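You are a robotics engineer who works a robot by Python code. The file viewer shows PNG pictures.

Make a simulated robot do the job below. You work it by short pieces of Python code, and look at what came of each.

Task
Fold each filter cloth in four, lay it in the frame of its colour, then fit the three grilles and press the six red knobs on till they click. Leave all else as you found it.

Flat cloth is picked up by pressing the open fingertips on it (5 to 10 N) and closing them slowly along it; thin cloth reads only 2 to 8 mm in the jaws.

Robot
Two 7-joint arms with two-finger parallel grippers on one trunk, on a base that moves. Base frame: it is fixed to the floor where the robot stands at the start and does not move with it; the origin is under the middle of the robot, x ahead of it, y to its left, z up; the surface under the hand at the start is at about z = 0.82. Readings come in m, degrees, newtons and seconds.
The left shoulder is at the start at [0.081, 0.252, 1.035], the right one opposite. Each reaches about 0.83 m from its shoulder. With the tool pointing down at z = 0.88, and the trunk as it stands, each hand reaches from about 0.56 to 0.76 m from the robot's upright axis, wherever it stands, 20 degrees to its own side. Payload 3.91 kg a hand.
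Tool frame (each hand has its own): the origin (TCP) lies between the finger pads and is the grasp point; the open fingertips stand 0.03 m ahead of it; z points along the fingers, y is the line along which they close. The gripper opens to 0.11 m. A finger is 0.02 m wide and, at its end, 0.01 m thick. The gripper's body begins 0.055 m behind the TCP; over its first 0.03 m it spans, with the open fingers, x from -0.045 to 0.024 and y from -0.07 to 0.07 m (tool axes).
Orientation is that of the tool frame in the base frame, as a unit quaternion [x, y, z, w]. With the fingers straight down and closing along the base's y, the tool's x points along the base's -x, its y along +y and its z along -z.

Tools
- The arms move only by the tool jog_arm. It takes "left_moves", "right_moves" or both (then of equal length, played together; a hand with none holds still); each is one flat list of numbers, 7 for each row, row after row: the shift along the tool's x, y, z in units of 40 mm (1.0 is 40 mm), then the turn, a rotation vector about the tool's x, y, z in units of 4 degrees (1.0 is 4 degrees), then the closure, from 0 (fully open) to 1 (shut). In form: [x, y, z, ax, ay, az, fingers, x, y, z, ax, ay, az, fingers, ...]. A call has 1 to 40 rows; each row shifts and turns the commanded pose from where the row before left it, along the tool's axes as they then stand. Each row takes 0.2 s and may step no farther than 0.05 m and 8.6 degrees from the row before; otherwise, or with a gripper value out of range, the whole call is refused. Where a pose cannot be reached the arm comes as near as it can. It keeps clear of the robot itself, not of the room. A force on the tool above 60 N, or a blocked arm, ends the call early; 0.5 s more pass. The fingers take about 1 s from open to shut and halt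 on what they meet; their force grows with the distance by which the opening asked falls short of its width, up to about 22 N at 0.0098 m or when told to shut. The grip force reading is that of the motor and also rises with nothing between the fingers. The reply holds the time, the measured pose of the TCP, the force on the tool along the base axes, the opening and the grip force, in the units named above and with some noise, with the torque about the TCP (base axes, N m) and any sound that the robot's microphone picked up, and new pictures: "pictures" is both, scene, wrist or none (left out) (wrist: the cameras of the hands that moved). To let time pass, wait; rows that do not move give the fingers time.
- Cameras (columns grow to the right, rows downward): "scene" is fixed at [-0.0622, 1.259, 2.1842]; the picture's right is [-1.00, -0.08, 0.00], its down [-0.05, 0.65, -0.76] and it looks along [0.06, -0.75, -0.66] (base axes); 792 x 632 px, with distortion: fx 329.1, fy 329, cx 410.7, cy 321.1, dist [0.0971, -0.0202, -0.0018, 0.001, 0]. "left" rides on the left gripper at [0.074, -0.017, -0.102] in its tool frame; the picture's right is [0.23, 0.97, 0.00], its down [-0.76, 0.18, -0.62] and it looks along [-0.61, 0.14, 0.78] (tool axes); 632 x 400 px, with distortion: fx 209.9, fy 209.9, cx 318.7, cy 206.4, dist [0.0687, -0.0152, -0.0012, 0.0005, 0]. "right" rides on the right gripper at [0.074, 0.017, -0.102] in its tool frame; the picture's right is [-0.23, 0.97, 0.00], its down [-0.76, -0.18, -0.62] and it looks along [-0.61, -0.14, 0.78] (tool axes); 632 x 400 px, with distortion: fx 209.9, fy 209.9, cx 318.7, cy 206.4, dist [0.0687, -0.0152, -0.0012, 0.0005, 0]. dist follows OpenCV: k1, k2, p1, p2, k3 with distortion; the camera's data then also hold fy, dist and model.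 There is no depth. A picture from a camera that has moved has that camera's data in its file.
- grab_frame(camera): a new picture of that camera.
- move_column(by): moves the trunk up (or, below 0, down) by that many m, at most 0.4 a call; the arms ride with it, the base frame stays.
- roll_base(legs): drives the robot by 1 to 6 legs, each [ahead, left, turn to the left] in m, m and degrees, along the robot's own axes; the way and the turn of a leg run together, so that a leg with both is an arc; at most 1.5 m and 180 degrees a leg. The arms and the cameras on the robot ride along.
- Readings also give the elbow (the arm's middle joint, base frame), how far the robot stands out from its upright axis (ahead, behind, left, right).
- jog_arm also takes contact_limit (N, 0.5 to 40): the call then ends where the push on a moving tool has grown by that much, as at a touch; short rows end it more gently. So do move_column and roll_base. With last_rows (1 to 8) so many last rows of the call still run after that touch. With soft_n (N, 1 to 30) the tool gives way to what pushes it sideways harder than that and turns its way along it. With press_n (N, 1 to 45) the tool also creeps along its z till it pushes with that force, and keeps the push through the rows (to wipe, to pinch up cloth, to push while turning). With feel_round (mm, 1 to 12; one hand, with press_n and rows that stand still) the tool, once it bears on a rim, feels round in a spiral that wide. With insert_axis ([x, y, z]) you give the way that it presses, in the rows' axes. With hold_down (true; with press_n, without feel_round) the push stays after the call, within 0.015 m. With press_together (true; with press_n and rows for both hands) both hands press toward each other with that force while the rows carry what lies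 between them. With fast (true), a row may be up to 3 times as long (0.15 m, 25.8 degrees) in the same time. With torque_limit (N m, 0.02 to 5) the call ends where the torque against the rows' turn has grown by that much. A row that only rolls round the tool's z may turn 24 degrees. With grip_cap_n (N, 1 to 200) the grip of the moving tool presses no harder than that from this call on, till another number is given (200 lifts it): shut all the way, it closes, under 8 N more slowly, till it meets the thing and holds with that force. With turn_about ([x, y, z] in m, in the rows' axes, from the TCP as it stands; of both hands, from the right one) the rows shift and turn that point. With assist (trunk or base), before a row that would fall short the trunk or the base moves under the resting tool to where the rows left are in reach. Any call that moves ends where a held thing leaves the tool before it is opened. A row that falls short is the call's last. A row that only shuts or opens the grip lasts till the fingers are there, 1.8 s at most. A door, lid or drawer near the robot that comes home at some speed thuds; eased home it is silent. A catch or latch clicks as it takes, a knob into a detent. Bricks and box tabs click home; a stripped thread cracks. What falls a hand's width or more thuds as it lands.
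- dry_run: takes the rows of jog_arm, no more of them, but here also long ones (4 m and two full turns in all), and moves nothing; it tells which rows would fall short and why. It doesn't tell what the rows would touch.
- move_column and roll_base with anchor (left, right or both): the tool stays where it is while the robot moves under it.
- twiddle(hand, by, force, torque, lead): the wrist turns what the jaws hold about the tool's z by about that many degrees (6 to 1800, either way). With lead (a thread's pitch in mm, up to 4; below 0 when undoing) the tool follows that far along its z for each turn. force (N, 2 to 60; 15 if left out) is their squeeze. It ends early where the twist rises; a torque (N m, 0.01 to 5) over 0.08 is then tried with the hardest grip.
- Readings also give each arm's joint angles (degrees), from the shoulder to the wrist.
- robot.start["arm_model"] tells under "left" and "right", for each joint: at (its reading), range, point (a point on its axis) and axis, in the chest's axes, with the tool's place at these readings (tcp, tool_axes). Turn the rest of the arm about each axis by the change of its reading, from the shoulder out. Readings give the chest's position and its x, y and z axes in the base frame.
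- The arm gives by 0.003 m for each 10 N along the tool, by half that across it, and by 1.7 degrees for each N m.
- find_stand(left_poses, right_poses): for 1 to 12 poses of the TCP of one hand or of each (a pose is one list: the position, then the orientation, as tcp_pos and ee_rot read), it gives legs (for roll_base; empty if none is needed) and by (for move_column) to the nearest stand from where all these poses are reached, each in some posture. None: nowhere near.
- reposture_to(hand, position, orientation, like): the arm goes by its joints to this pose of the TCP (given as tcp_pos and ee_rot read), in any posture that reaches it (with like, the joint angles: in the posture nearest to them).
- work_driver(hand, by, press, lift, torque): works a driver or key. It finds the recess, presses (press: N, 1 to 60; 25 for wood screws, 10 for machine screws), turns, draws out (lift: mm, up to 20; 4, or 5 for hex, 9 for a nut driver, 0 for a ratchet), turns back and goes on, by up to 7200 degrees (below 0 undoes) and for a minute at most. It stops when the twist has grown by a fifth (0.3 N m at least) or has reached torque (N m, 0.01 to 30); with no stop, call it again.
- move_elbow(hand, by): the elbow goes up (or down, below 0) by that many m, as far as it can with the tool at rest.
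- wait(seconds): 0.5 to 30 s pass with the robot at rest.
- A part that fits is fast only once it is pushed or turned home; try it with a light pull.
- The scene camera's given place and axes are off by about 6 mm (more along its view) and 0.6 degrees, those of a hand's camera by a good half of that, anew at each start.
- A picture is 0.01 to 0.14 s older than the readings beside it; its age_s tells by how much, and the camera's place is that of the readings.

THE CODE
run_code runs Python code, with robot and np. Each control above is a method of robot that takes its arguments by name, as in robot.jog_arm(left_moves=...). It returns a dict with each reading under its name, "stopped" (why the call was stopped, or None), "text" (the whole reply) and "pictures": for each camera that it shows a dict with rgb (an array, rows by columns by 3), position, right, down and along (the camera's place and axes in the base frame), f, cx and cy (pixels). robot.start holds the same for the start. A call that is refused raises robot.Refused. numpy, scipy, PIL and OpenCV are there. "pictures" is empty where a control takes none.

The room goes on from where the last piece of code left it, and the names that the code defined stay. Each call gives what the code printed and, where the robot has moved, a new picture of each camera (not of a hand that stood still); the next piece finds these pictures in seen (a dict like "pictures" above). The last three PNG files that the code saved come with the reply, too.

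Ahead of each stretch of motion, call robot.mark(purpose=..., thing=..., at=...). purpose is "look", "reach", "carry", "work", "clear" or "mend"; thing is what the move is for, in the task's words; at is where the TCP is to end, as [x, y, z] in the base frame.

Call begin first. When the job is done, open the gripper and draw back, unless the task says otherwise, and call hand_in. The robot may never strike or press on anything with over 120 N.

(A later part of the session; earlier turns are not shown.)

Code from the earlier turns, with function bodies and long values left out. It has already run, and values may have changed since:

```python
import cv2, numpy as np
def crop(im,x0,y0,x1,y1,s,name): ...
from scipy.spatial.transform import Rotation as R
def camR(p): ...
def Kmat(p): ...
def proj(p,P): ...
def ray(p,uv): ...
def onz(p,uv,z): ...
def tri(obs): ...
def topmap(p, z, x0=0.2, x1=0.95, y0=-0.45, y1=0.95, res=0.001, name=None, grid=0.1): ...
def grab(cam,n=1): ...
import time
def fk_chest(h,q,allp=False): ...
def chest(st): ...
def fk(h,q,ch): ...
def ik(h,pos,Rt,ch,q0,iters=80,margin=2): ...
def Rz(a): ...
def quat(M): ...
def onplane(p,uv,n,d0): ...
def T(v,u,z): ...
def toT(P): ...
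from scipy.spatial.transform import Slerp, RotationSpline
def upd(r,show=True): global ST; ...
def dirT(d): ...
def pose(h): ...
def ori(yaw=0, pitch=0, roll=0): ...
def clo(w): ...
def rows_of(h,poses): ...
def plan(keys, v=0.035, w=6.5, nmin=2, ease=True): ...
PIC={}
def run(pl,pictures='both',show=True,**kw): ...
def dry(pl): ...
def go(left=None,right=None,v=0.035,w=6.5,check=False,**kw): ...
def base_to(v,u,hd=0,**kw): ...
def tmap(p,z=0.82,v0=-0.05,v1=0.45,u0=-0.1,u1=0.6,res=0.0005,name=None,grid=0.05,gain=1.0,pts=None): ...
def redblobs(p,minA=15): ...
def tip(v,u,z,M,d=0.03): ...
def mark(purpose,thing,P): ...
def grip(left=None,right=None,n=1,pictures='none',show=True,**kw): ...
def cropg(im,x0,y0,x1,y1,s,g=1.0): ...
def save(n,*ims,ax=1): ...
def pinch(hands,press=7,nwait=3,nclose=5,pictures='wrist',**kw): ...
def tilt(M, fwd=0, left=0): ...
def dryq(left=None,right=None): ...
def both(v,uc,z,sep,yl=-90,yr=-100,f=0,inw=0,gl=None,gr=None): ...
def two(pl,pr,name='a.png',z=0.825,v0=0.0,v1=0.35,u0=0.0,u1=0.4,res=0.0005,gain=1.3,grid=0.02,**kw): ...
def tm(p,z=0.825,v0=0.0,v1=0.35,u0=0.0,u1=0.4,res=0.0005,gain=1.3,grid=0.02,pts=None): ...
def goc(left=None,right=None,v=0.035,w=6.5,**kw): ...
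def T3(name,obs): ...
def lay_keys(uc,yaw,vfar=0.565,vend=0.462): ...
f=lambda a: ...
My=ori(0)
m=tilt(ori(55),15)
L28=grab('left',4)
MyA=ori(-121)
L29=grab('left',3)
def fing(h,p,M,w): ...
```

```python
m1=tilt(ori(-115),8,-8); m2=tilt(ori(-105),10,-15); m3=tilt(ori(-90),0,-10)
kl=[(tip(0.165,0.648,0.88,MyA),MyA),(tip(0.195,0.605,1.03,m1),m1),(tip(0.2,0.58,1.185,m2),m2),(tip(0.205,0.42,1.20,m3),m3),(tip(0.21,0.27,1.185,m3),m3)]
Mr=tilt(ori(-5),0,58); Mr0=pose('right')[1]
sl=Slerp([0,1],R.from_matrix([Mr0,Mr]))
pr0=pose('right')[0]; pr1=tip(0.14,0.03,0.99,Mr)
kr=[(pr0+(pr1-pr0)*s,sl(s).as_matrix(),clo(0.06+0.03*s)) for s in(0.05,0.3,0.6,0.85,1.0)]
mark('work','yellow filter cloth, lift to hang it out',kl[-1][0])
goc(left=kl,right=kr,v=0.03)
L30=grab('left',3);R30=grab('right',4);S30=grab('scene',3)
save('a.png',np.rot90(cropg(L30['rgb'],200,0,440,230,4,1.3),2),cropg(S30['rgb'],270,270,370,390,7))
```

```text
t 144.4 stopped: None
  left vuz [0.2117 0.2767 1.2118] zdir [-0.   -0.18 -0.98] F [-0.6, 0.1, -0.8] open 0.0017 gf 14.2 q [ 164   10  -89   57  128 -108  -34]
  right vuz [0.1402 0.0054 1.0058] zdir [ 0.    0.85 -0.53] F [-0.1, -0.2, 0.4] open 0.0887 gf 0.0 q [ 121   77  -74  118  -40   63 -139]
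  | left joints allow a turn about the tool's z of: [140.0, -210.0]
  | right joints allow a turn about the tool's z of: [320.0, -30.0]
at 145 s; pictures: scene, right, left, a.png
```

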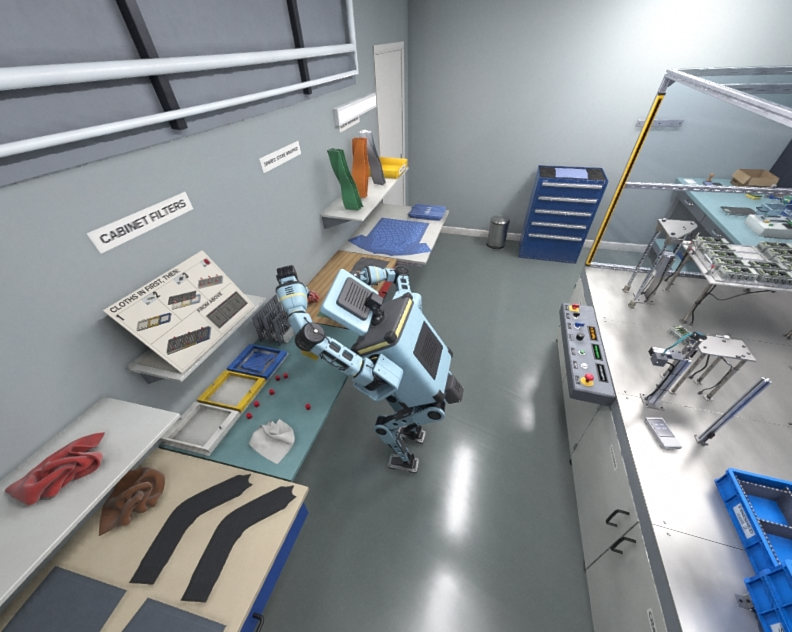

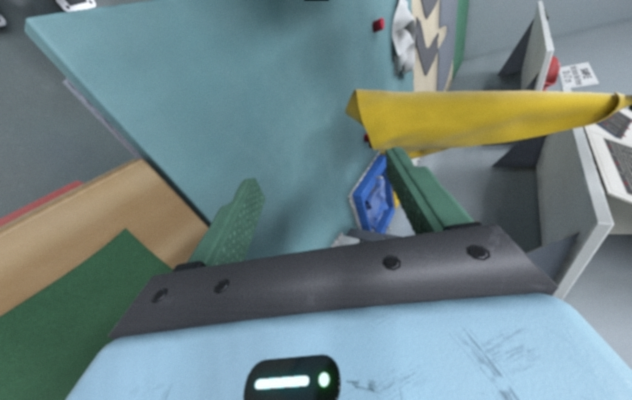

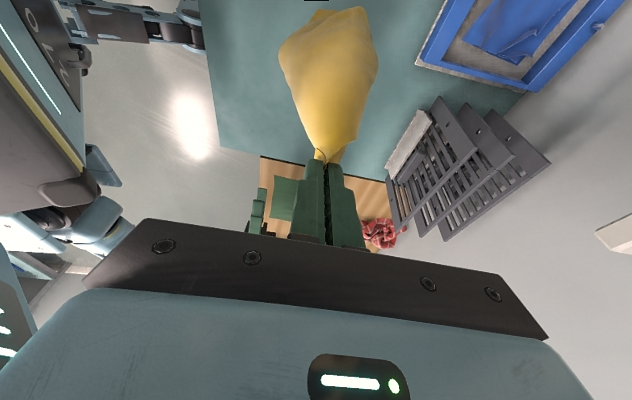

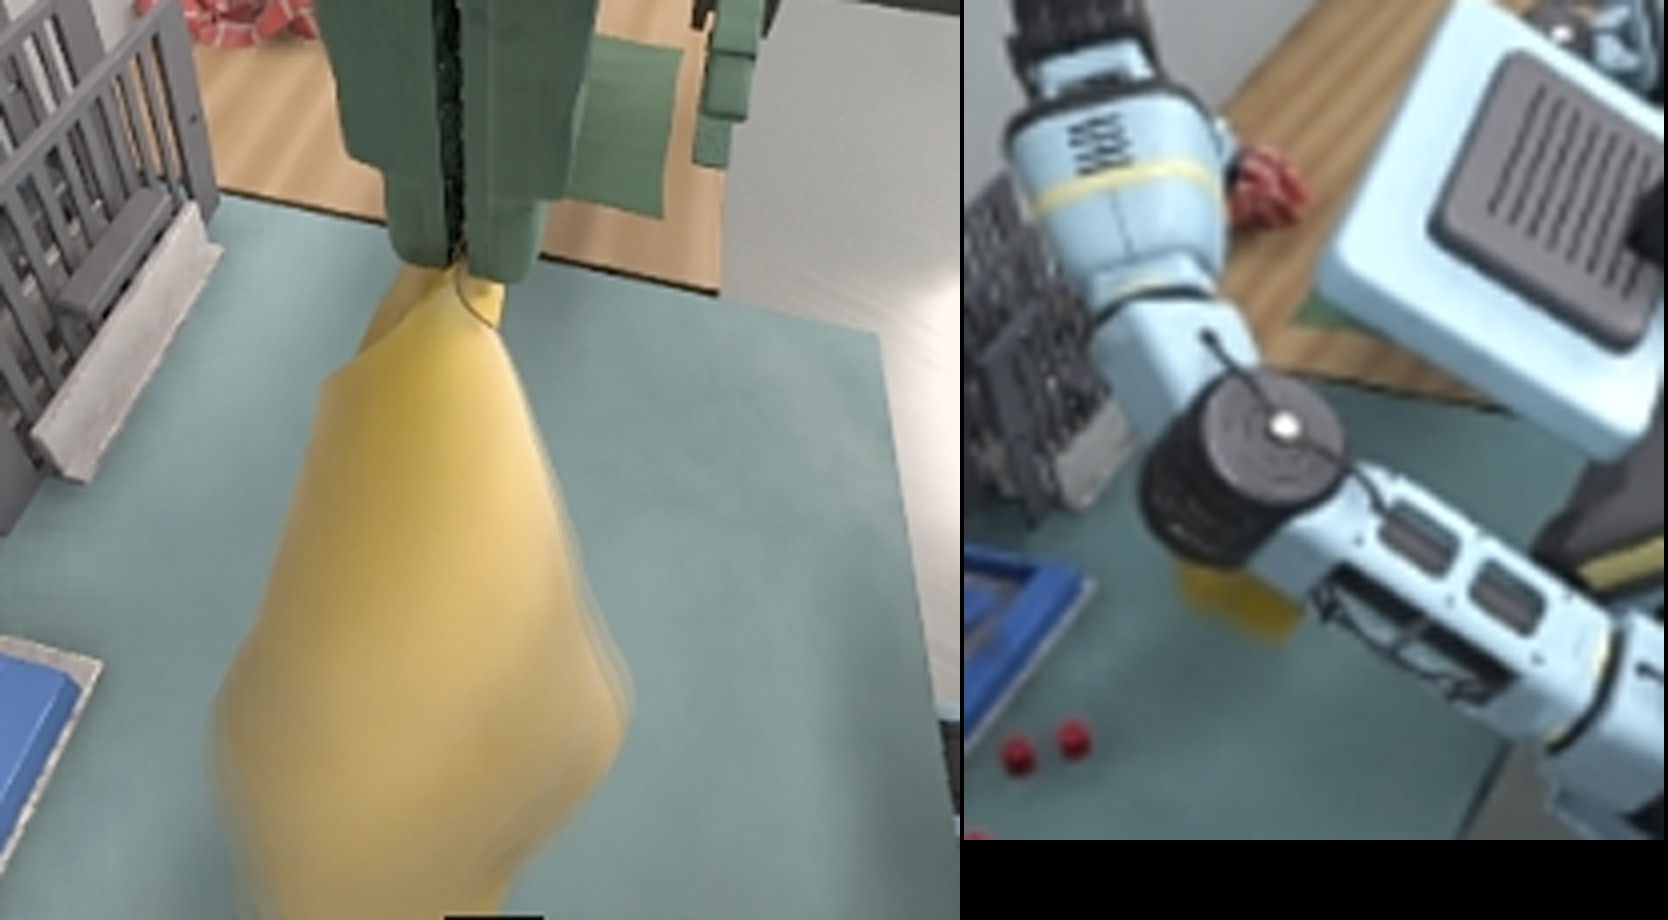

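```python
L30=grab('left',3);R30=grab('right',4)
save('a.png',np.rot90(cropg(R30['rgb'],320,60,632,190,5,1.0),1),np.rot90(cropg(L30['rgb'],230,0,420,200,5,1.0),2))
print(toT(R30['position']),toT(L30['position']))
```

```text
[ 0.0675 -0.0696  1.0783] [0.195  0.368  1.2978]
at 149 s; pictures: a.png
```

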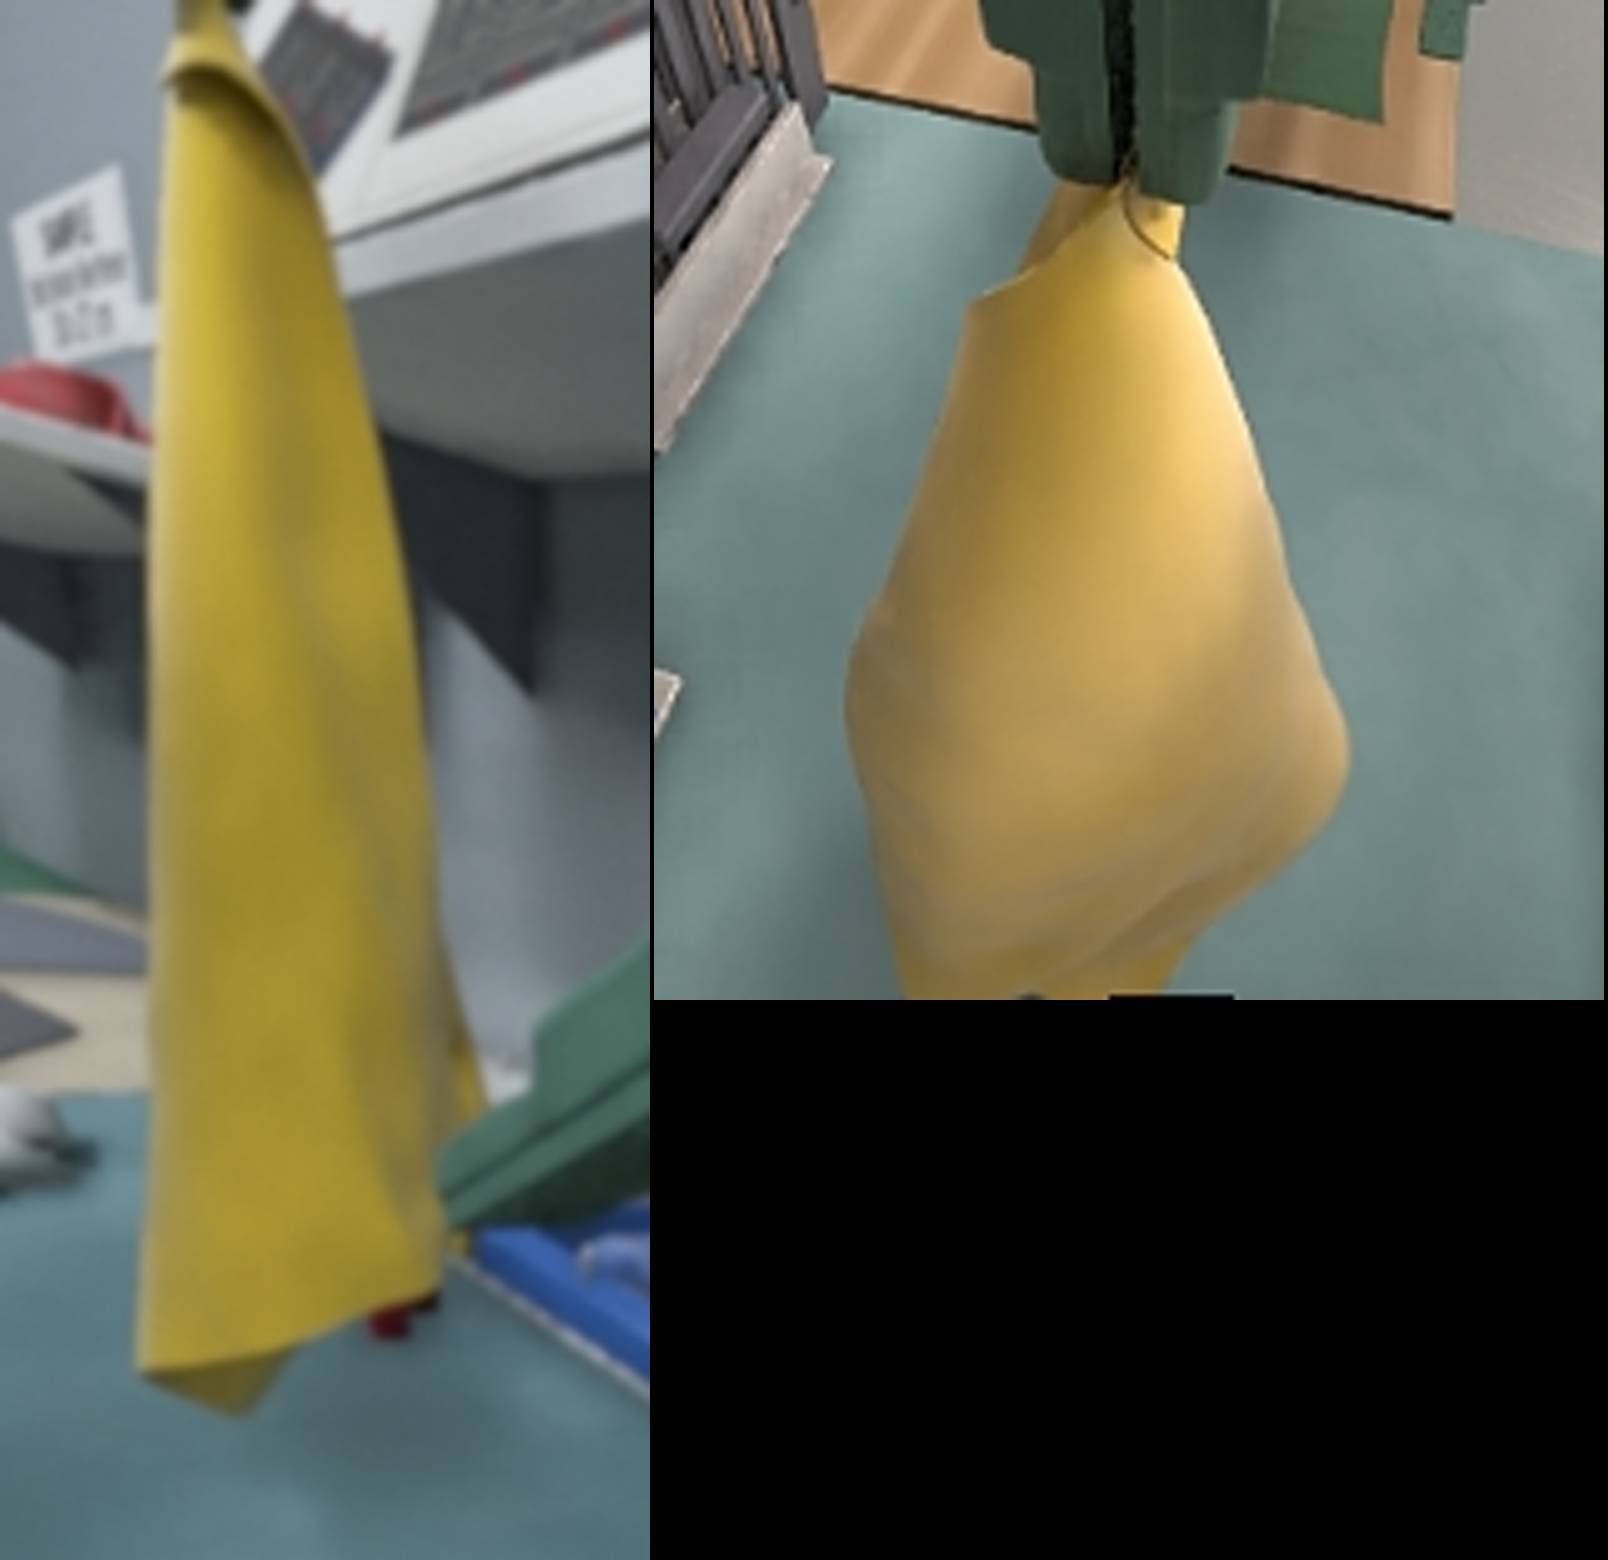

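```python
ma=tilt(ori(-145),0,-14); mb=tilt(ori(-200),0,-18)
kl=[(tip(0.205,0.21,1.18,ma),ma),(tip(0.19,0.14,1.175,mb),mb)]
kr=[(tip(0.125,-0.02,0.985,Mr),Mr),(tip(0.11,-0.06,0.98,Mr),Mr)]
mark('work','yellow filter cloth, turn its side corner to the right hand',kl[-1][0])
goc(left=kl,right=kr,v=0.025,w=6.5)
time.sleep(1.5)
L31=grab('left',3);R31=grab('right',4)
save('a.png',np.rot90(cropg(R31['rgb'],300,40,632,210,4,1.0),1),np.rot90(cropg(L31['rgb'],230,0,420,200,5,1.0),2))
```

```text
t 153.8 stopped: None
  left vuz [0.1904 0.1494 1.2032] zdir [-0.   -0.31 -0.95] F [0.1, 0.0, -1.0] open 0.0017 gf 13.6 q [ 156   -5  -72   50  116 -104 -132]
  right vuz [ 0.1098 -0.086   0.9963] zdir [-0.    0.85 -0.53] F [-0.3, -0.2, 0.1] open 0.0887 gf 0.0 q [ 117   90  -72  114  -33   74 -152]
  | left joints allow a turn about the tool's z of: [40.0, -110.0]
  | right joints allow a turn about the tool's z of: [320.0, -20.0]
at 156 s; pictures: scene, right, left, a.png
```

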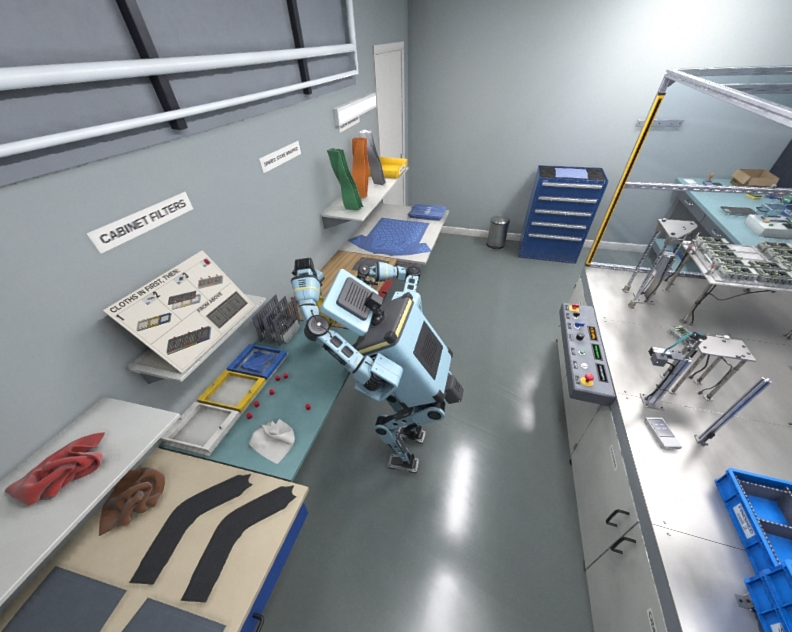

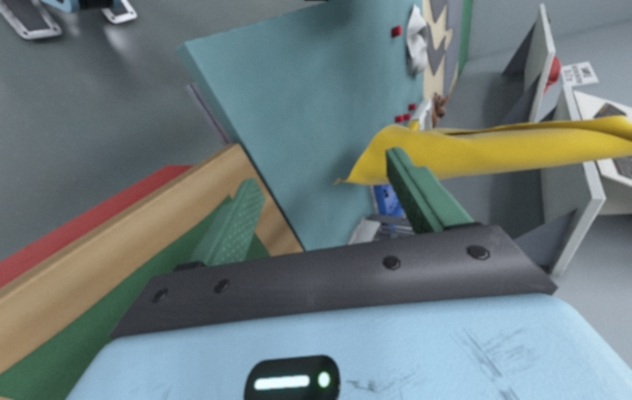

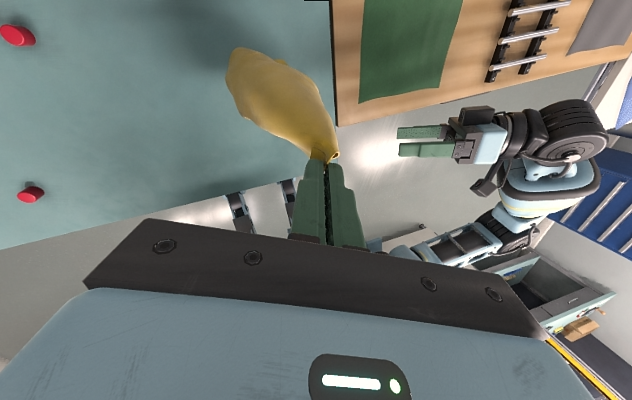

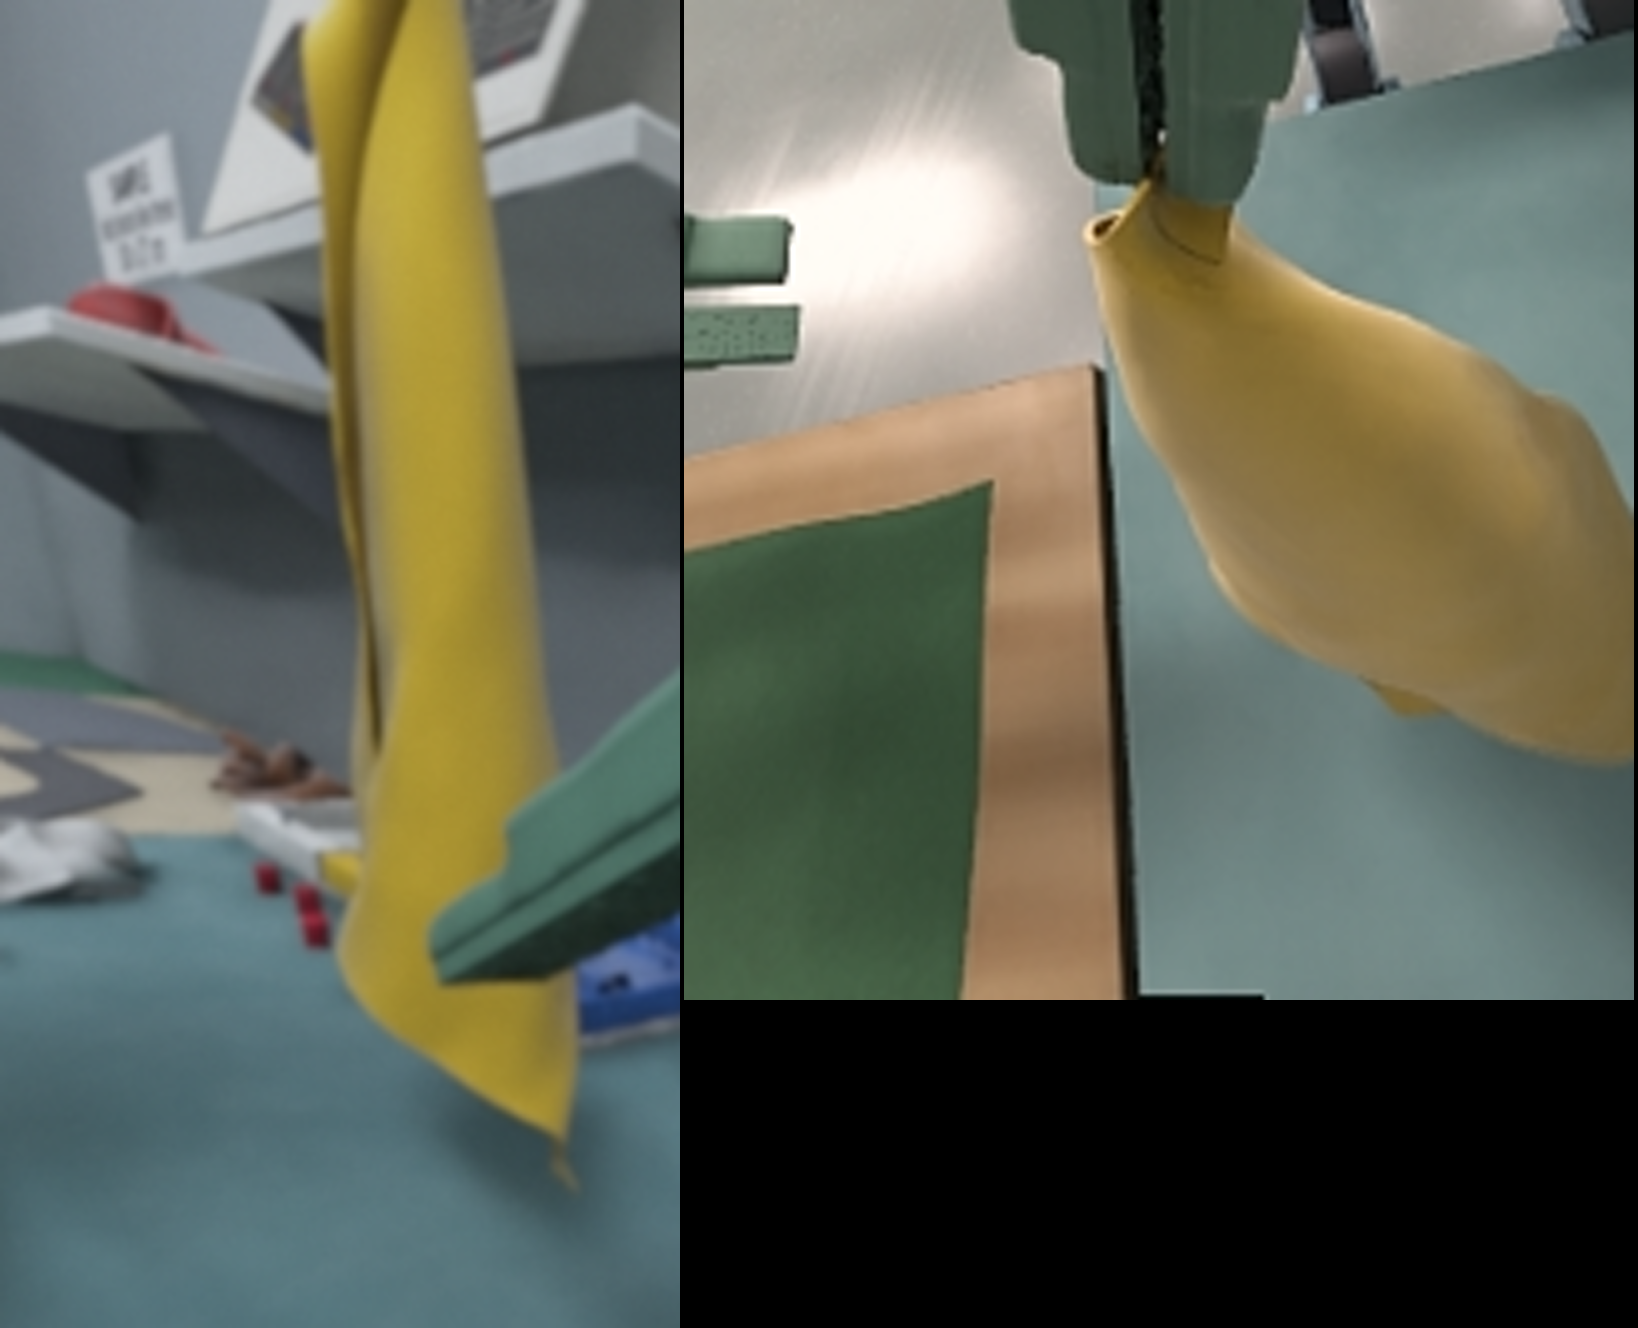

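```python
mb=tilt(ori(-150),0,-16)
goc(left=[(tip(0.185,0.135,1.172,mb),mb)],w=6)
time.sleep(1.5)
L32=grab('left',3);R32=grab('right',4)
save('a.png',np.rot90(cropg(R32['rgb'],300,60,632,230,4,1.0),1),np.rot90(cropg(L32['rgb'],210,0,420,200,5,1.0),2))
```

```text
t 161.0 stopped: None
  left vuz [0.1846 0.1433 1.2007] zdir [-0.   -0.27 -0.96] F [0.0, 0.0, -0.9] open 0.0017 gf 14.3 q [ 160   -6  -78   49  122 -103  -84]
  right vuz [ 0.1098 -0.0857  0.9962] zdir [-0.    0.85 -0.53] F [-0.3, 0.0, 0.4] open 0.0887 gf 0.1 q [ 117   90  -72  114  -33   74 -152]
  | left joints allow a turn about the tool's z of: [90.0, -40.0]
at 163 s; pictures: scene, left, a.png
```

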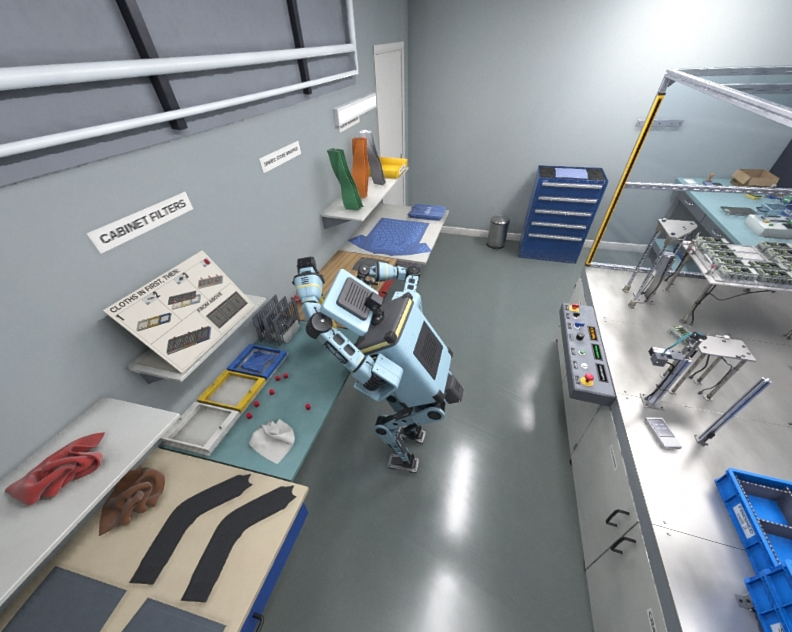

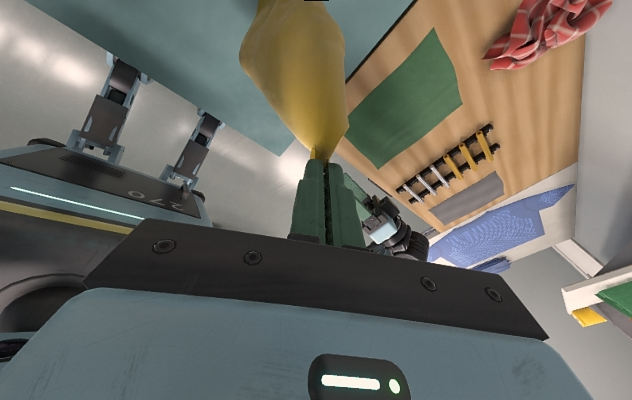

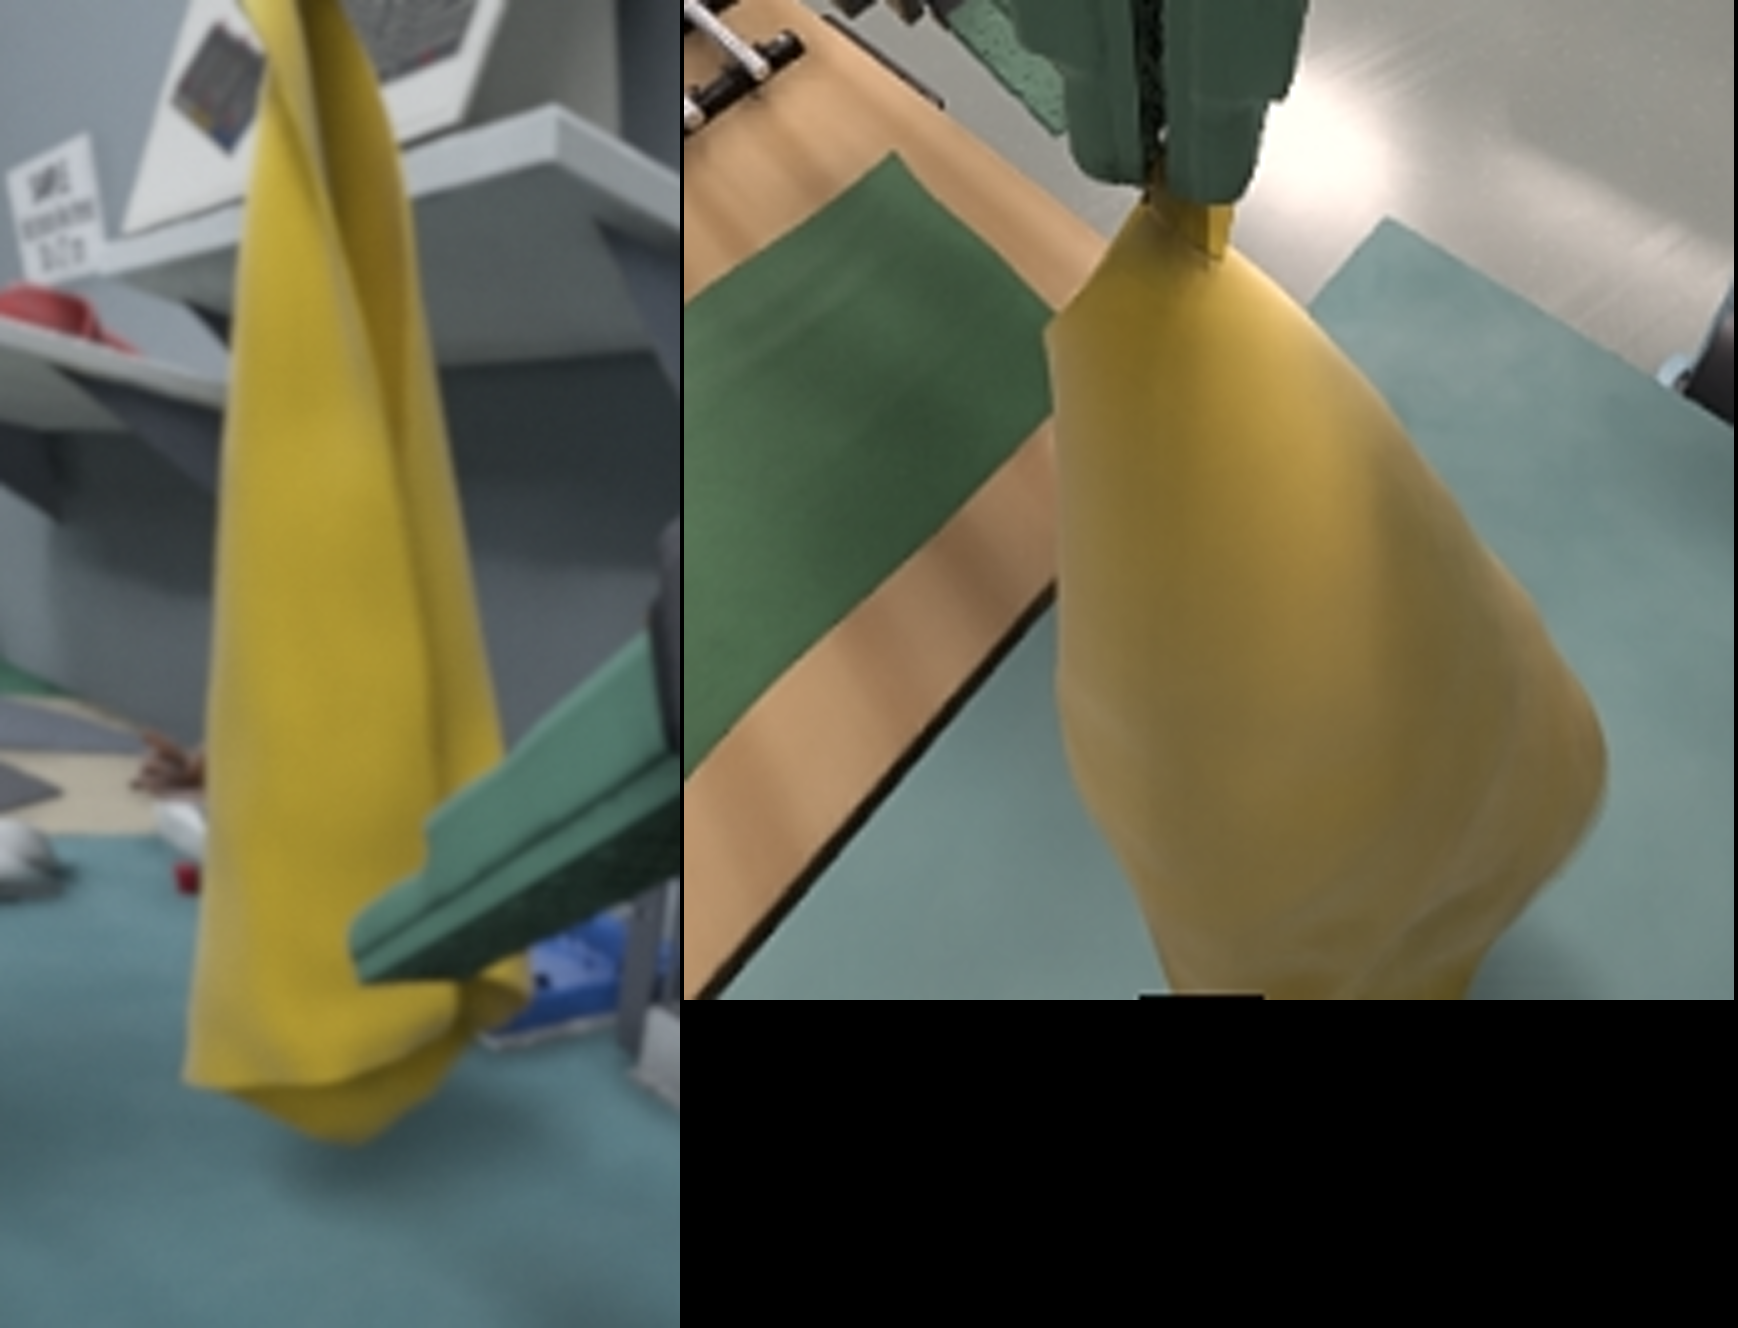

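```python
m1=tilt(ori(-150),0,-14); m2=tilt(ori(-150),0,-8)
kl=[(tip(0.192,0.15,1.11,m1),m1),(tip(0.243,0.26,0.97,m2),m2),(tip(0.295,0.375,0.88,m2),m2)]
r1=tilt(ori(0),0,45); r2=tilt(ori(15),0,22); r3=tilt(ori(25),0,5)
kr=[(tip(0.115,-0.05,0.98,r1),r1),(tip(0.15,0.04,0.96,r2),r2),(tip(0.21,0.14,0.925,r3),r3,clo(0.08))]
mark('work','yellow filter cloth, lay it out to reach a side corner',kl[-1][0])
goc(left=kl,right=kr,v=0.026)
L33=grab('left',3);R33=grab('right',4)
two(L33,R33,v0=0.08,v1=0.38,u0=0.02,u1=0.38,z=0.83,res=0.00045)
save('b.png',np.rot90(cropg(R33['rgb'],200,0,560,260,4,1.1),2))
```

```text
t 167.1 stopped: None
  left vuz [0.2945 0.3787 0.9094] zdir [-0.   -0.15 -0.99] F [-0.3, 0.0, -0.6] open 0.0017 gf 14.1 q [133  29 -94  81 103 -85 -99]
  right vuz [0.2117 0.1366 0.9546] zdir [-0.    0.09 -1.  ] F [-0.2, 0.2, 0.1] open 0.0789 gf 0.2 q [ 133   30  -84  100  -78   94 -133]
  | left joints allow a turn about the tool's z of: [70.0, -290.0]
  | right joints allow a turn about the tool's z of: [320.0, -40.0]
at 167 s; pictures: scene, right, left, a.png, b.png
```

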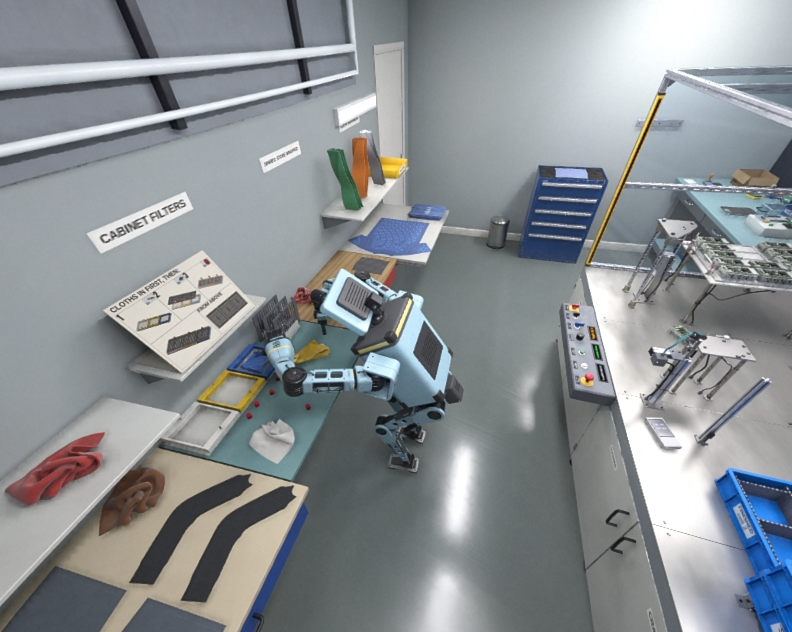

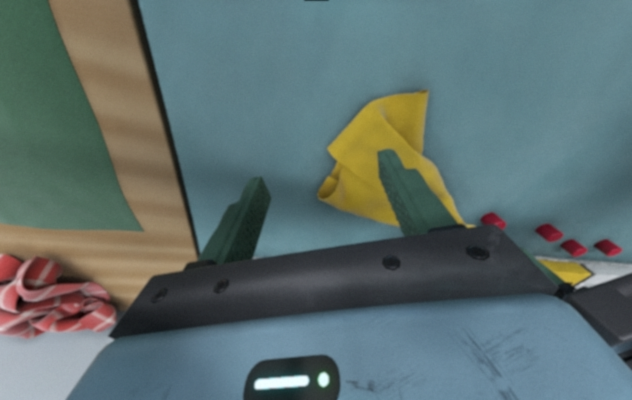

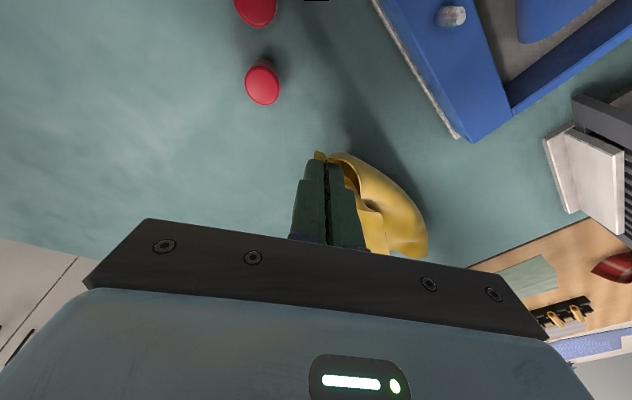

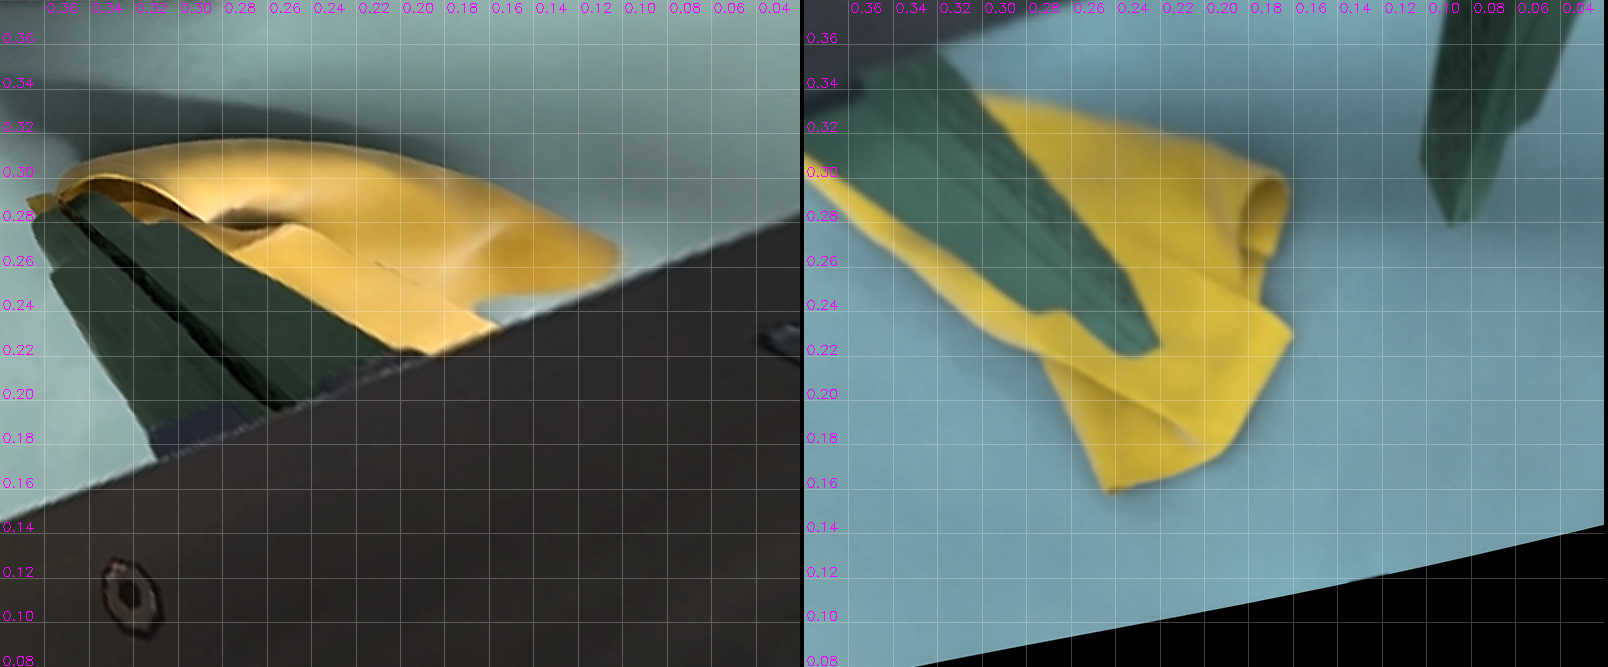

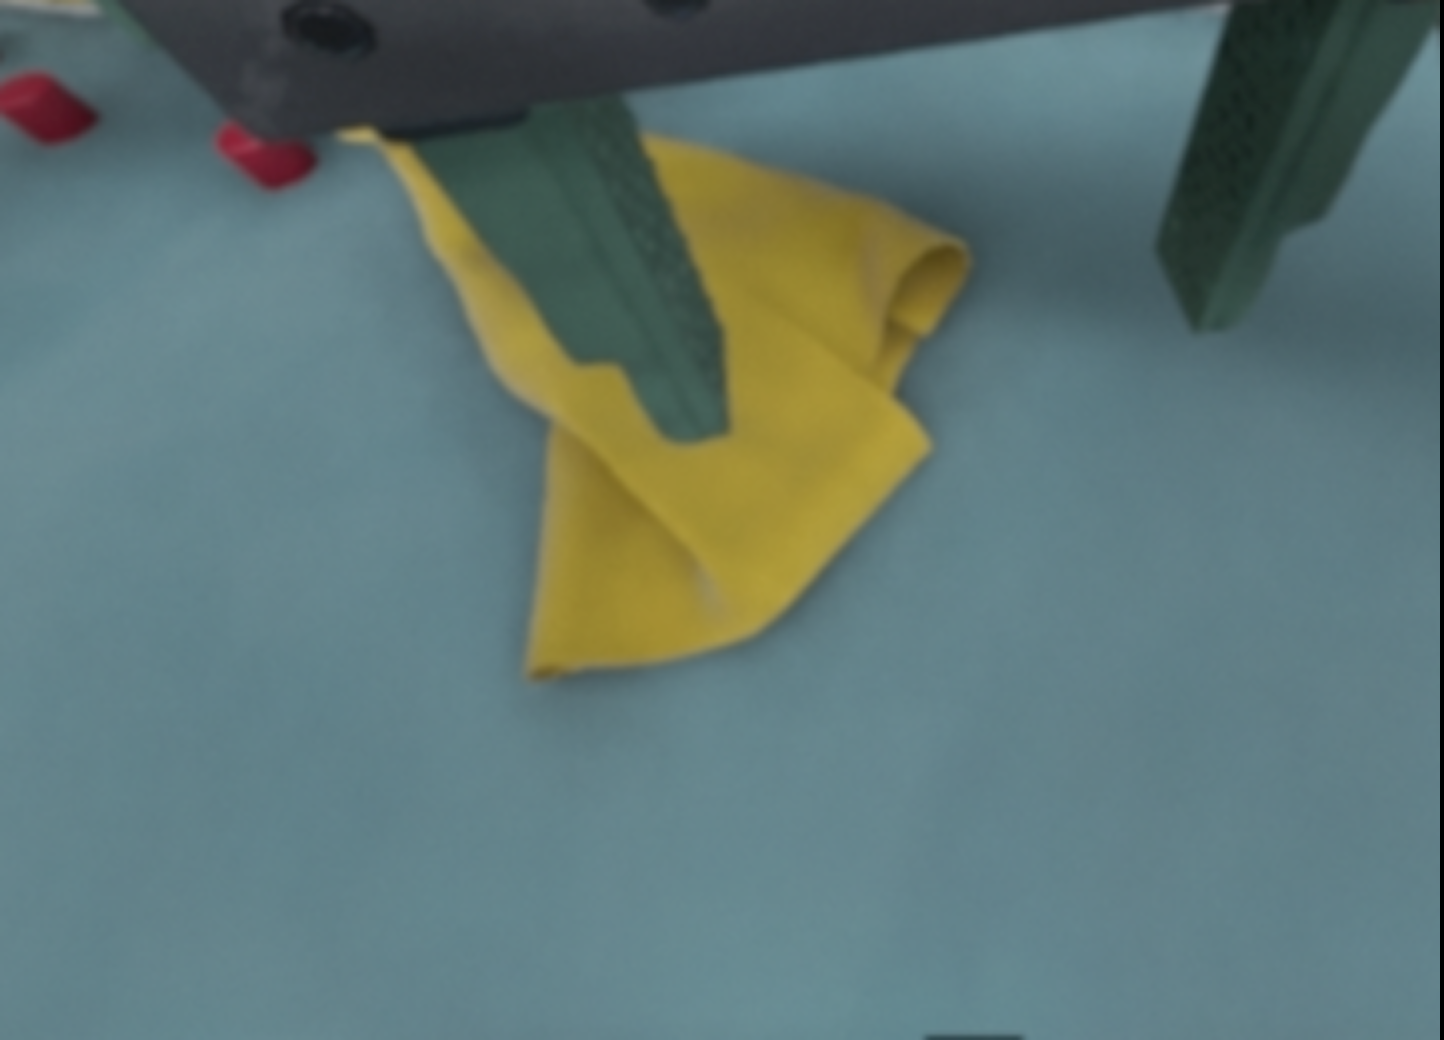

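```python
MB=ori(-121)
mark('reach','yellow filter cloth, second corner',tip(0.219,0.171,0.826,MB))
goc(right=[(tip(0.215,0.155,0.905,ori(-50)),ori(-50),clo(0.05)),(tip(0.219,0.171,0.872,MB),MB,clo(0.028))],w=7.5)
R34=grab('right',5)
kw=dict(v0=0.15,v1=0.29,u0=0.12,u1=0.26,res=0.0002,gain=1.2,grid=0.01)
pts=fing('right',tip(0.219,0.171,0.826,MB),MB,0.027)
save('a.png',tm(R34,z=0.826,pts=pts,**kw),tm(R33,z=0.826,pts=pts,**kw))
save('b.png',np.rot90(cropg(R34['rgb'],190,30,450,250,4,1.1),2))
```

```text
t 171.6 stopped: None
  left vuz [0.2946 0.3782 0.9095] zdir [-0.   -0.15 -0.99] F [-0.3, -0.2, -0.9] open 0.0017 gf 14.0 q [134  29 -95  81 104 -85 -99]
  right vuz [0.2187 0.171  0.9023] zdir [ 0.  0. -1.] F [-0.1, 0.0, 0.4] open 0.0279 gf 0.0 q [137  22 -97  96 -78  87  14]
  | right joints allow a turn about the tool's z of: [160.0, -180.0]
at 172 s; pictures: scene, right, a.png, b.png
```

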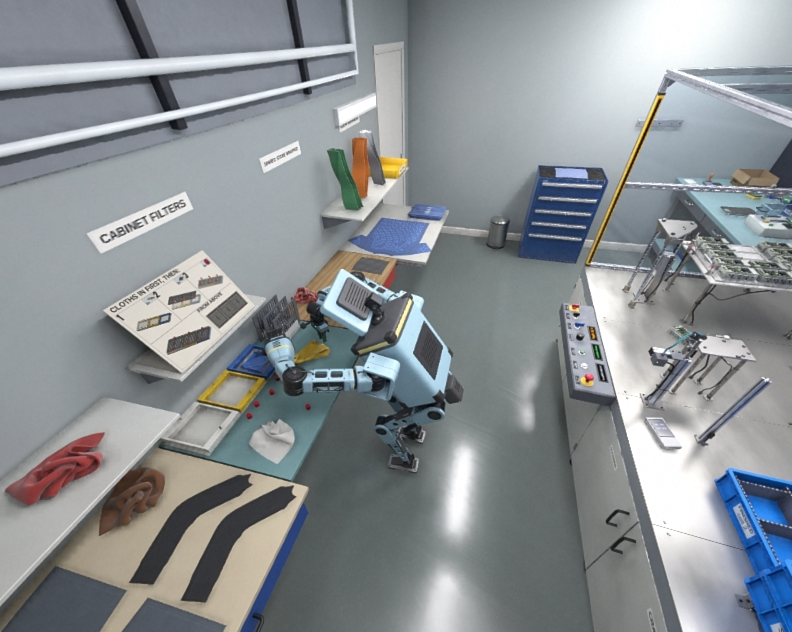

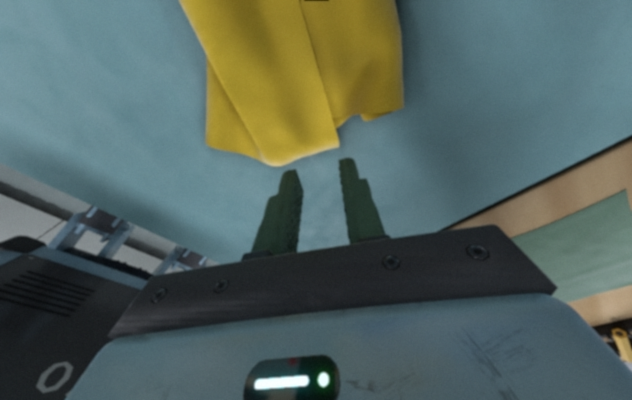

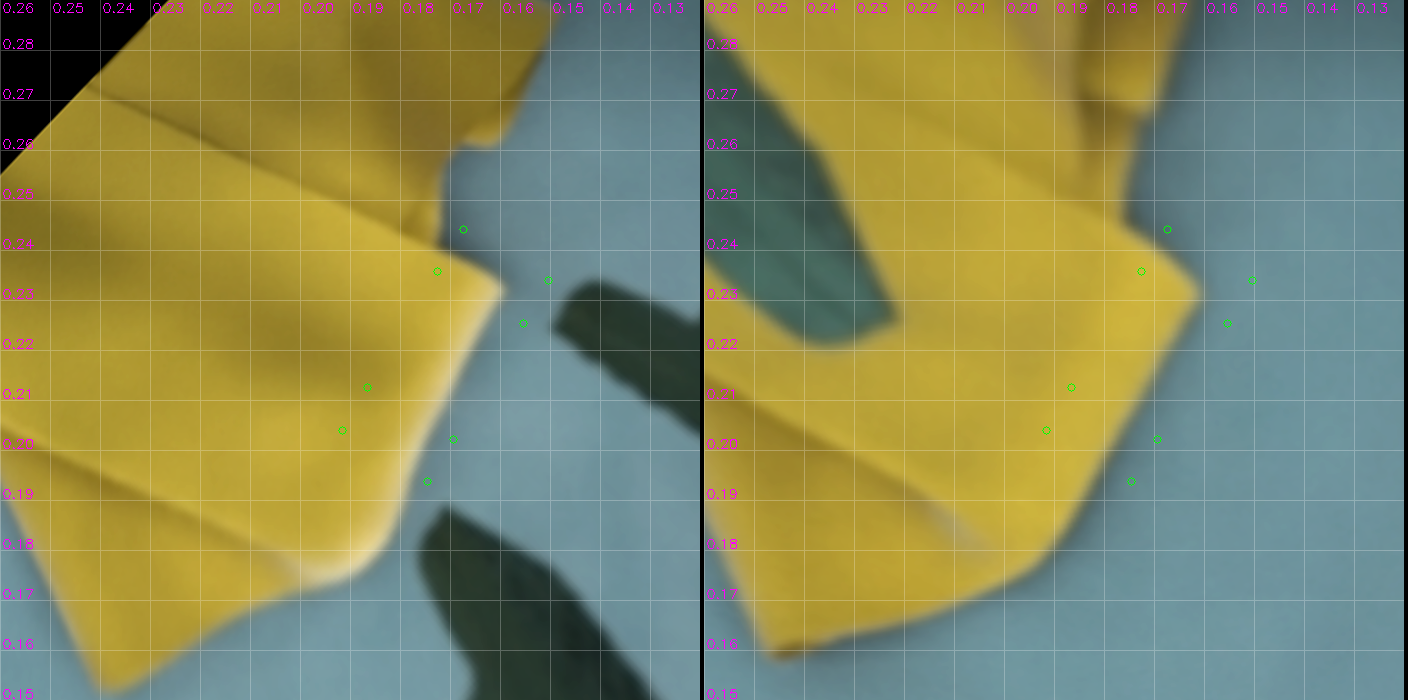

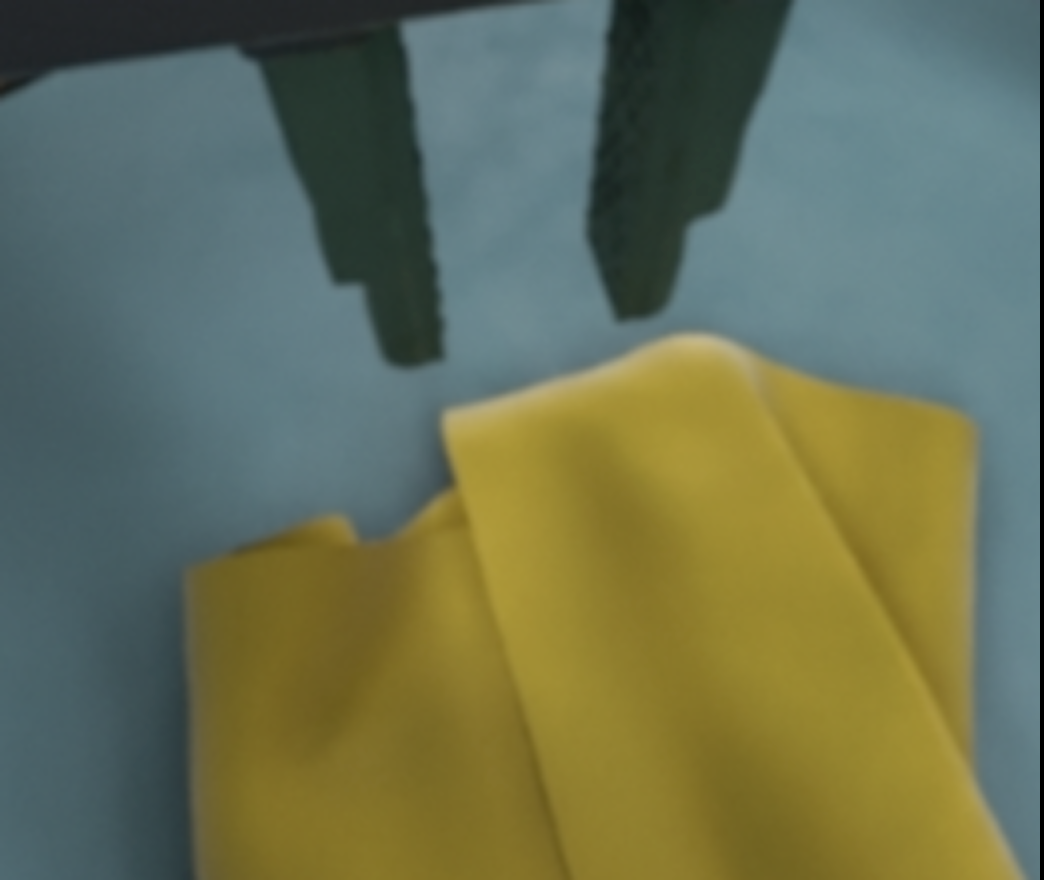

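```python
MB=ori(-116)
goc(right=[(tip(0.2195,0.167,0.827,MB),MB,clo(0.028))],v=0.02,pictures='wrist',show=False)
a=np.rot90(cropg(PIC['right']['rgb'],220,70,420,250,4,1.1),2)
pinch(['right'],press=6,nwait=2,nclose=4)
save('a.png',a,np.rot90(cropg(PIC['right']['rgb'],220,70,420,250,4,1.1),2))
```

```text
t 179.8 stopped: None
  left vuz [0.2942 0.3784 0.9097] zdir [-0.   -0.15 -0.99] F [-0.3, -0.3, -0.6] open 0.0017 gf 13.9 q [134  29 -95  81 104 -85 -99]
  right vuz [0.2193 0.1674 0.8565] zdir [-0.  0. -1.] F [-0.7, 1.1, 6.0] open 0.0031 gf 3.2 q [132  23 -99  97 -83  83  10]
  | right joints allow a turn about the tool's z of: [160.0, -180.0]
at 180 s; pictures: scene, right, a.png
```

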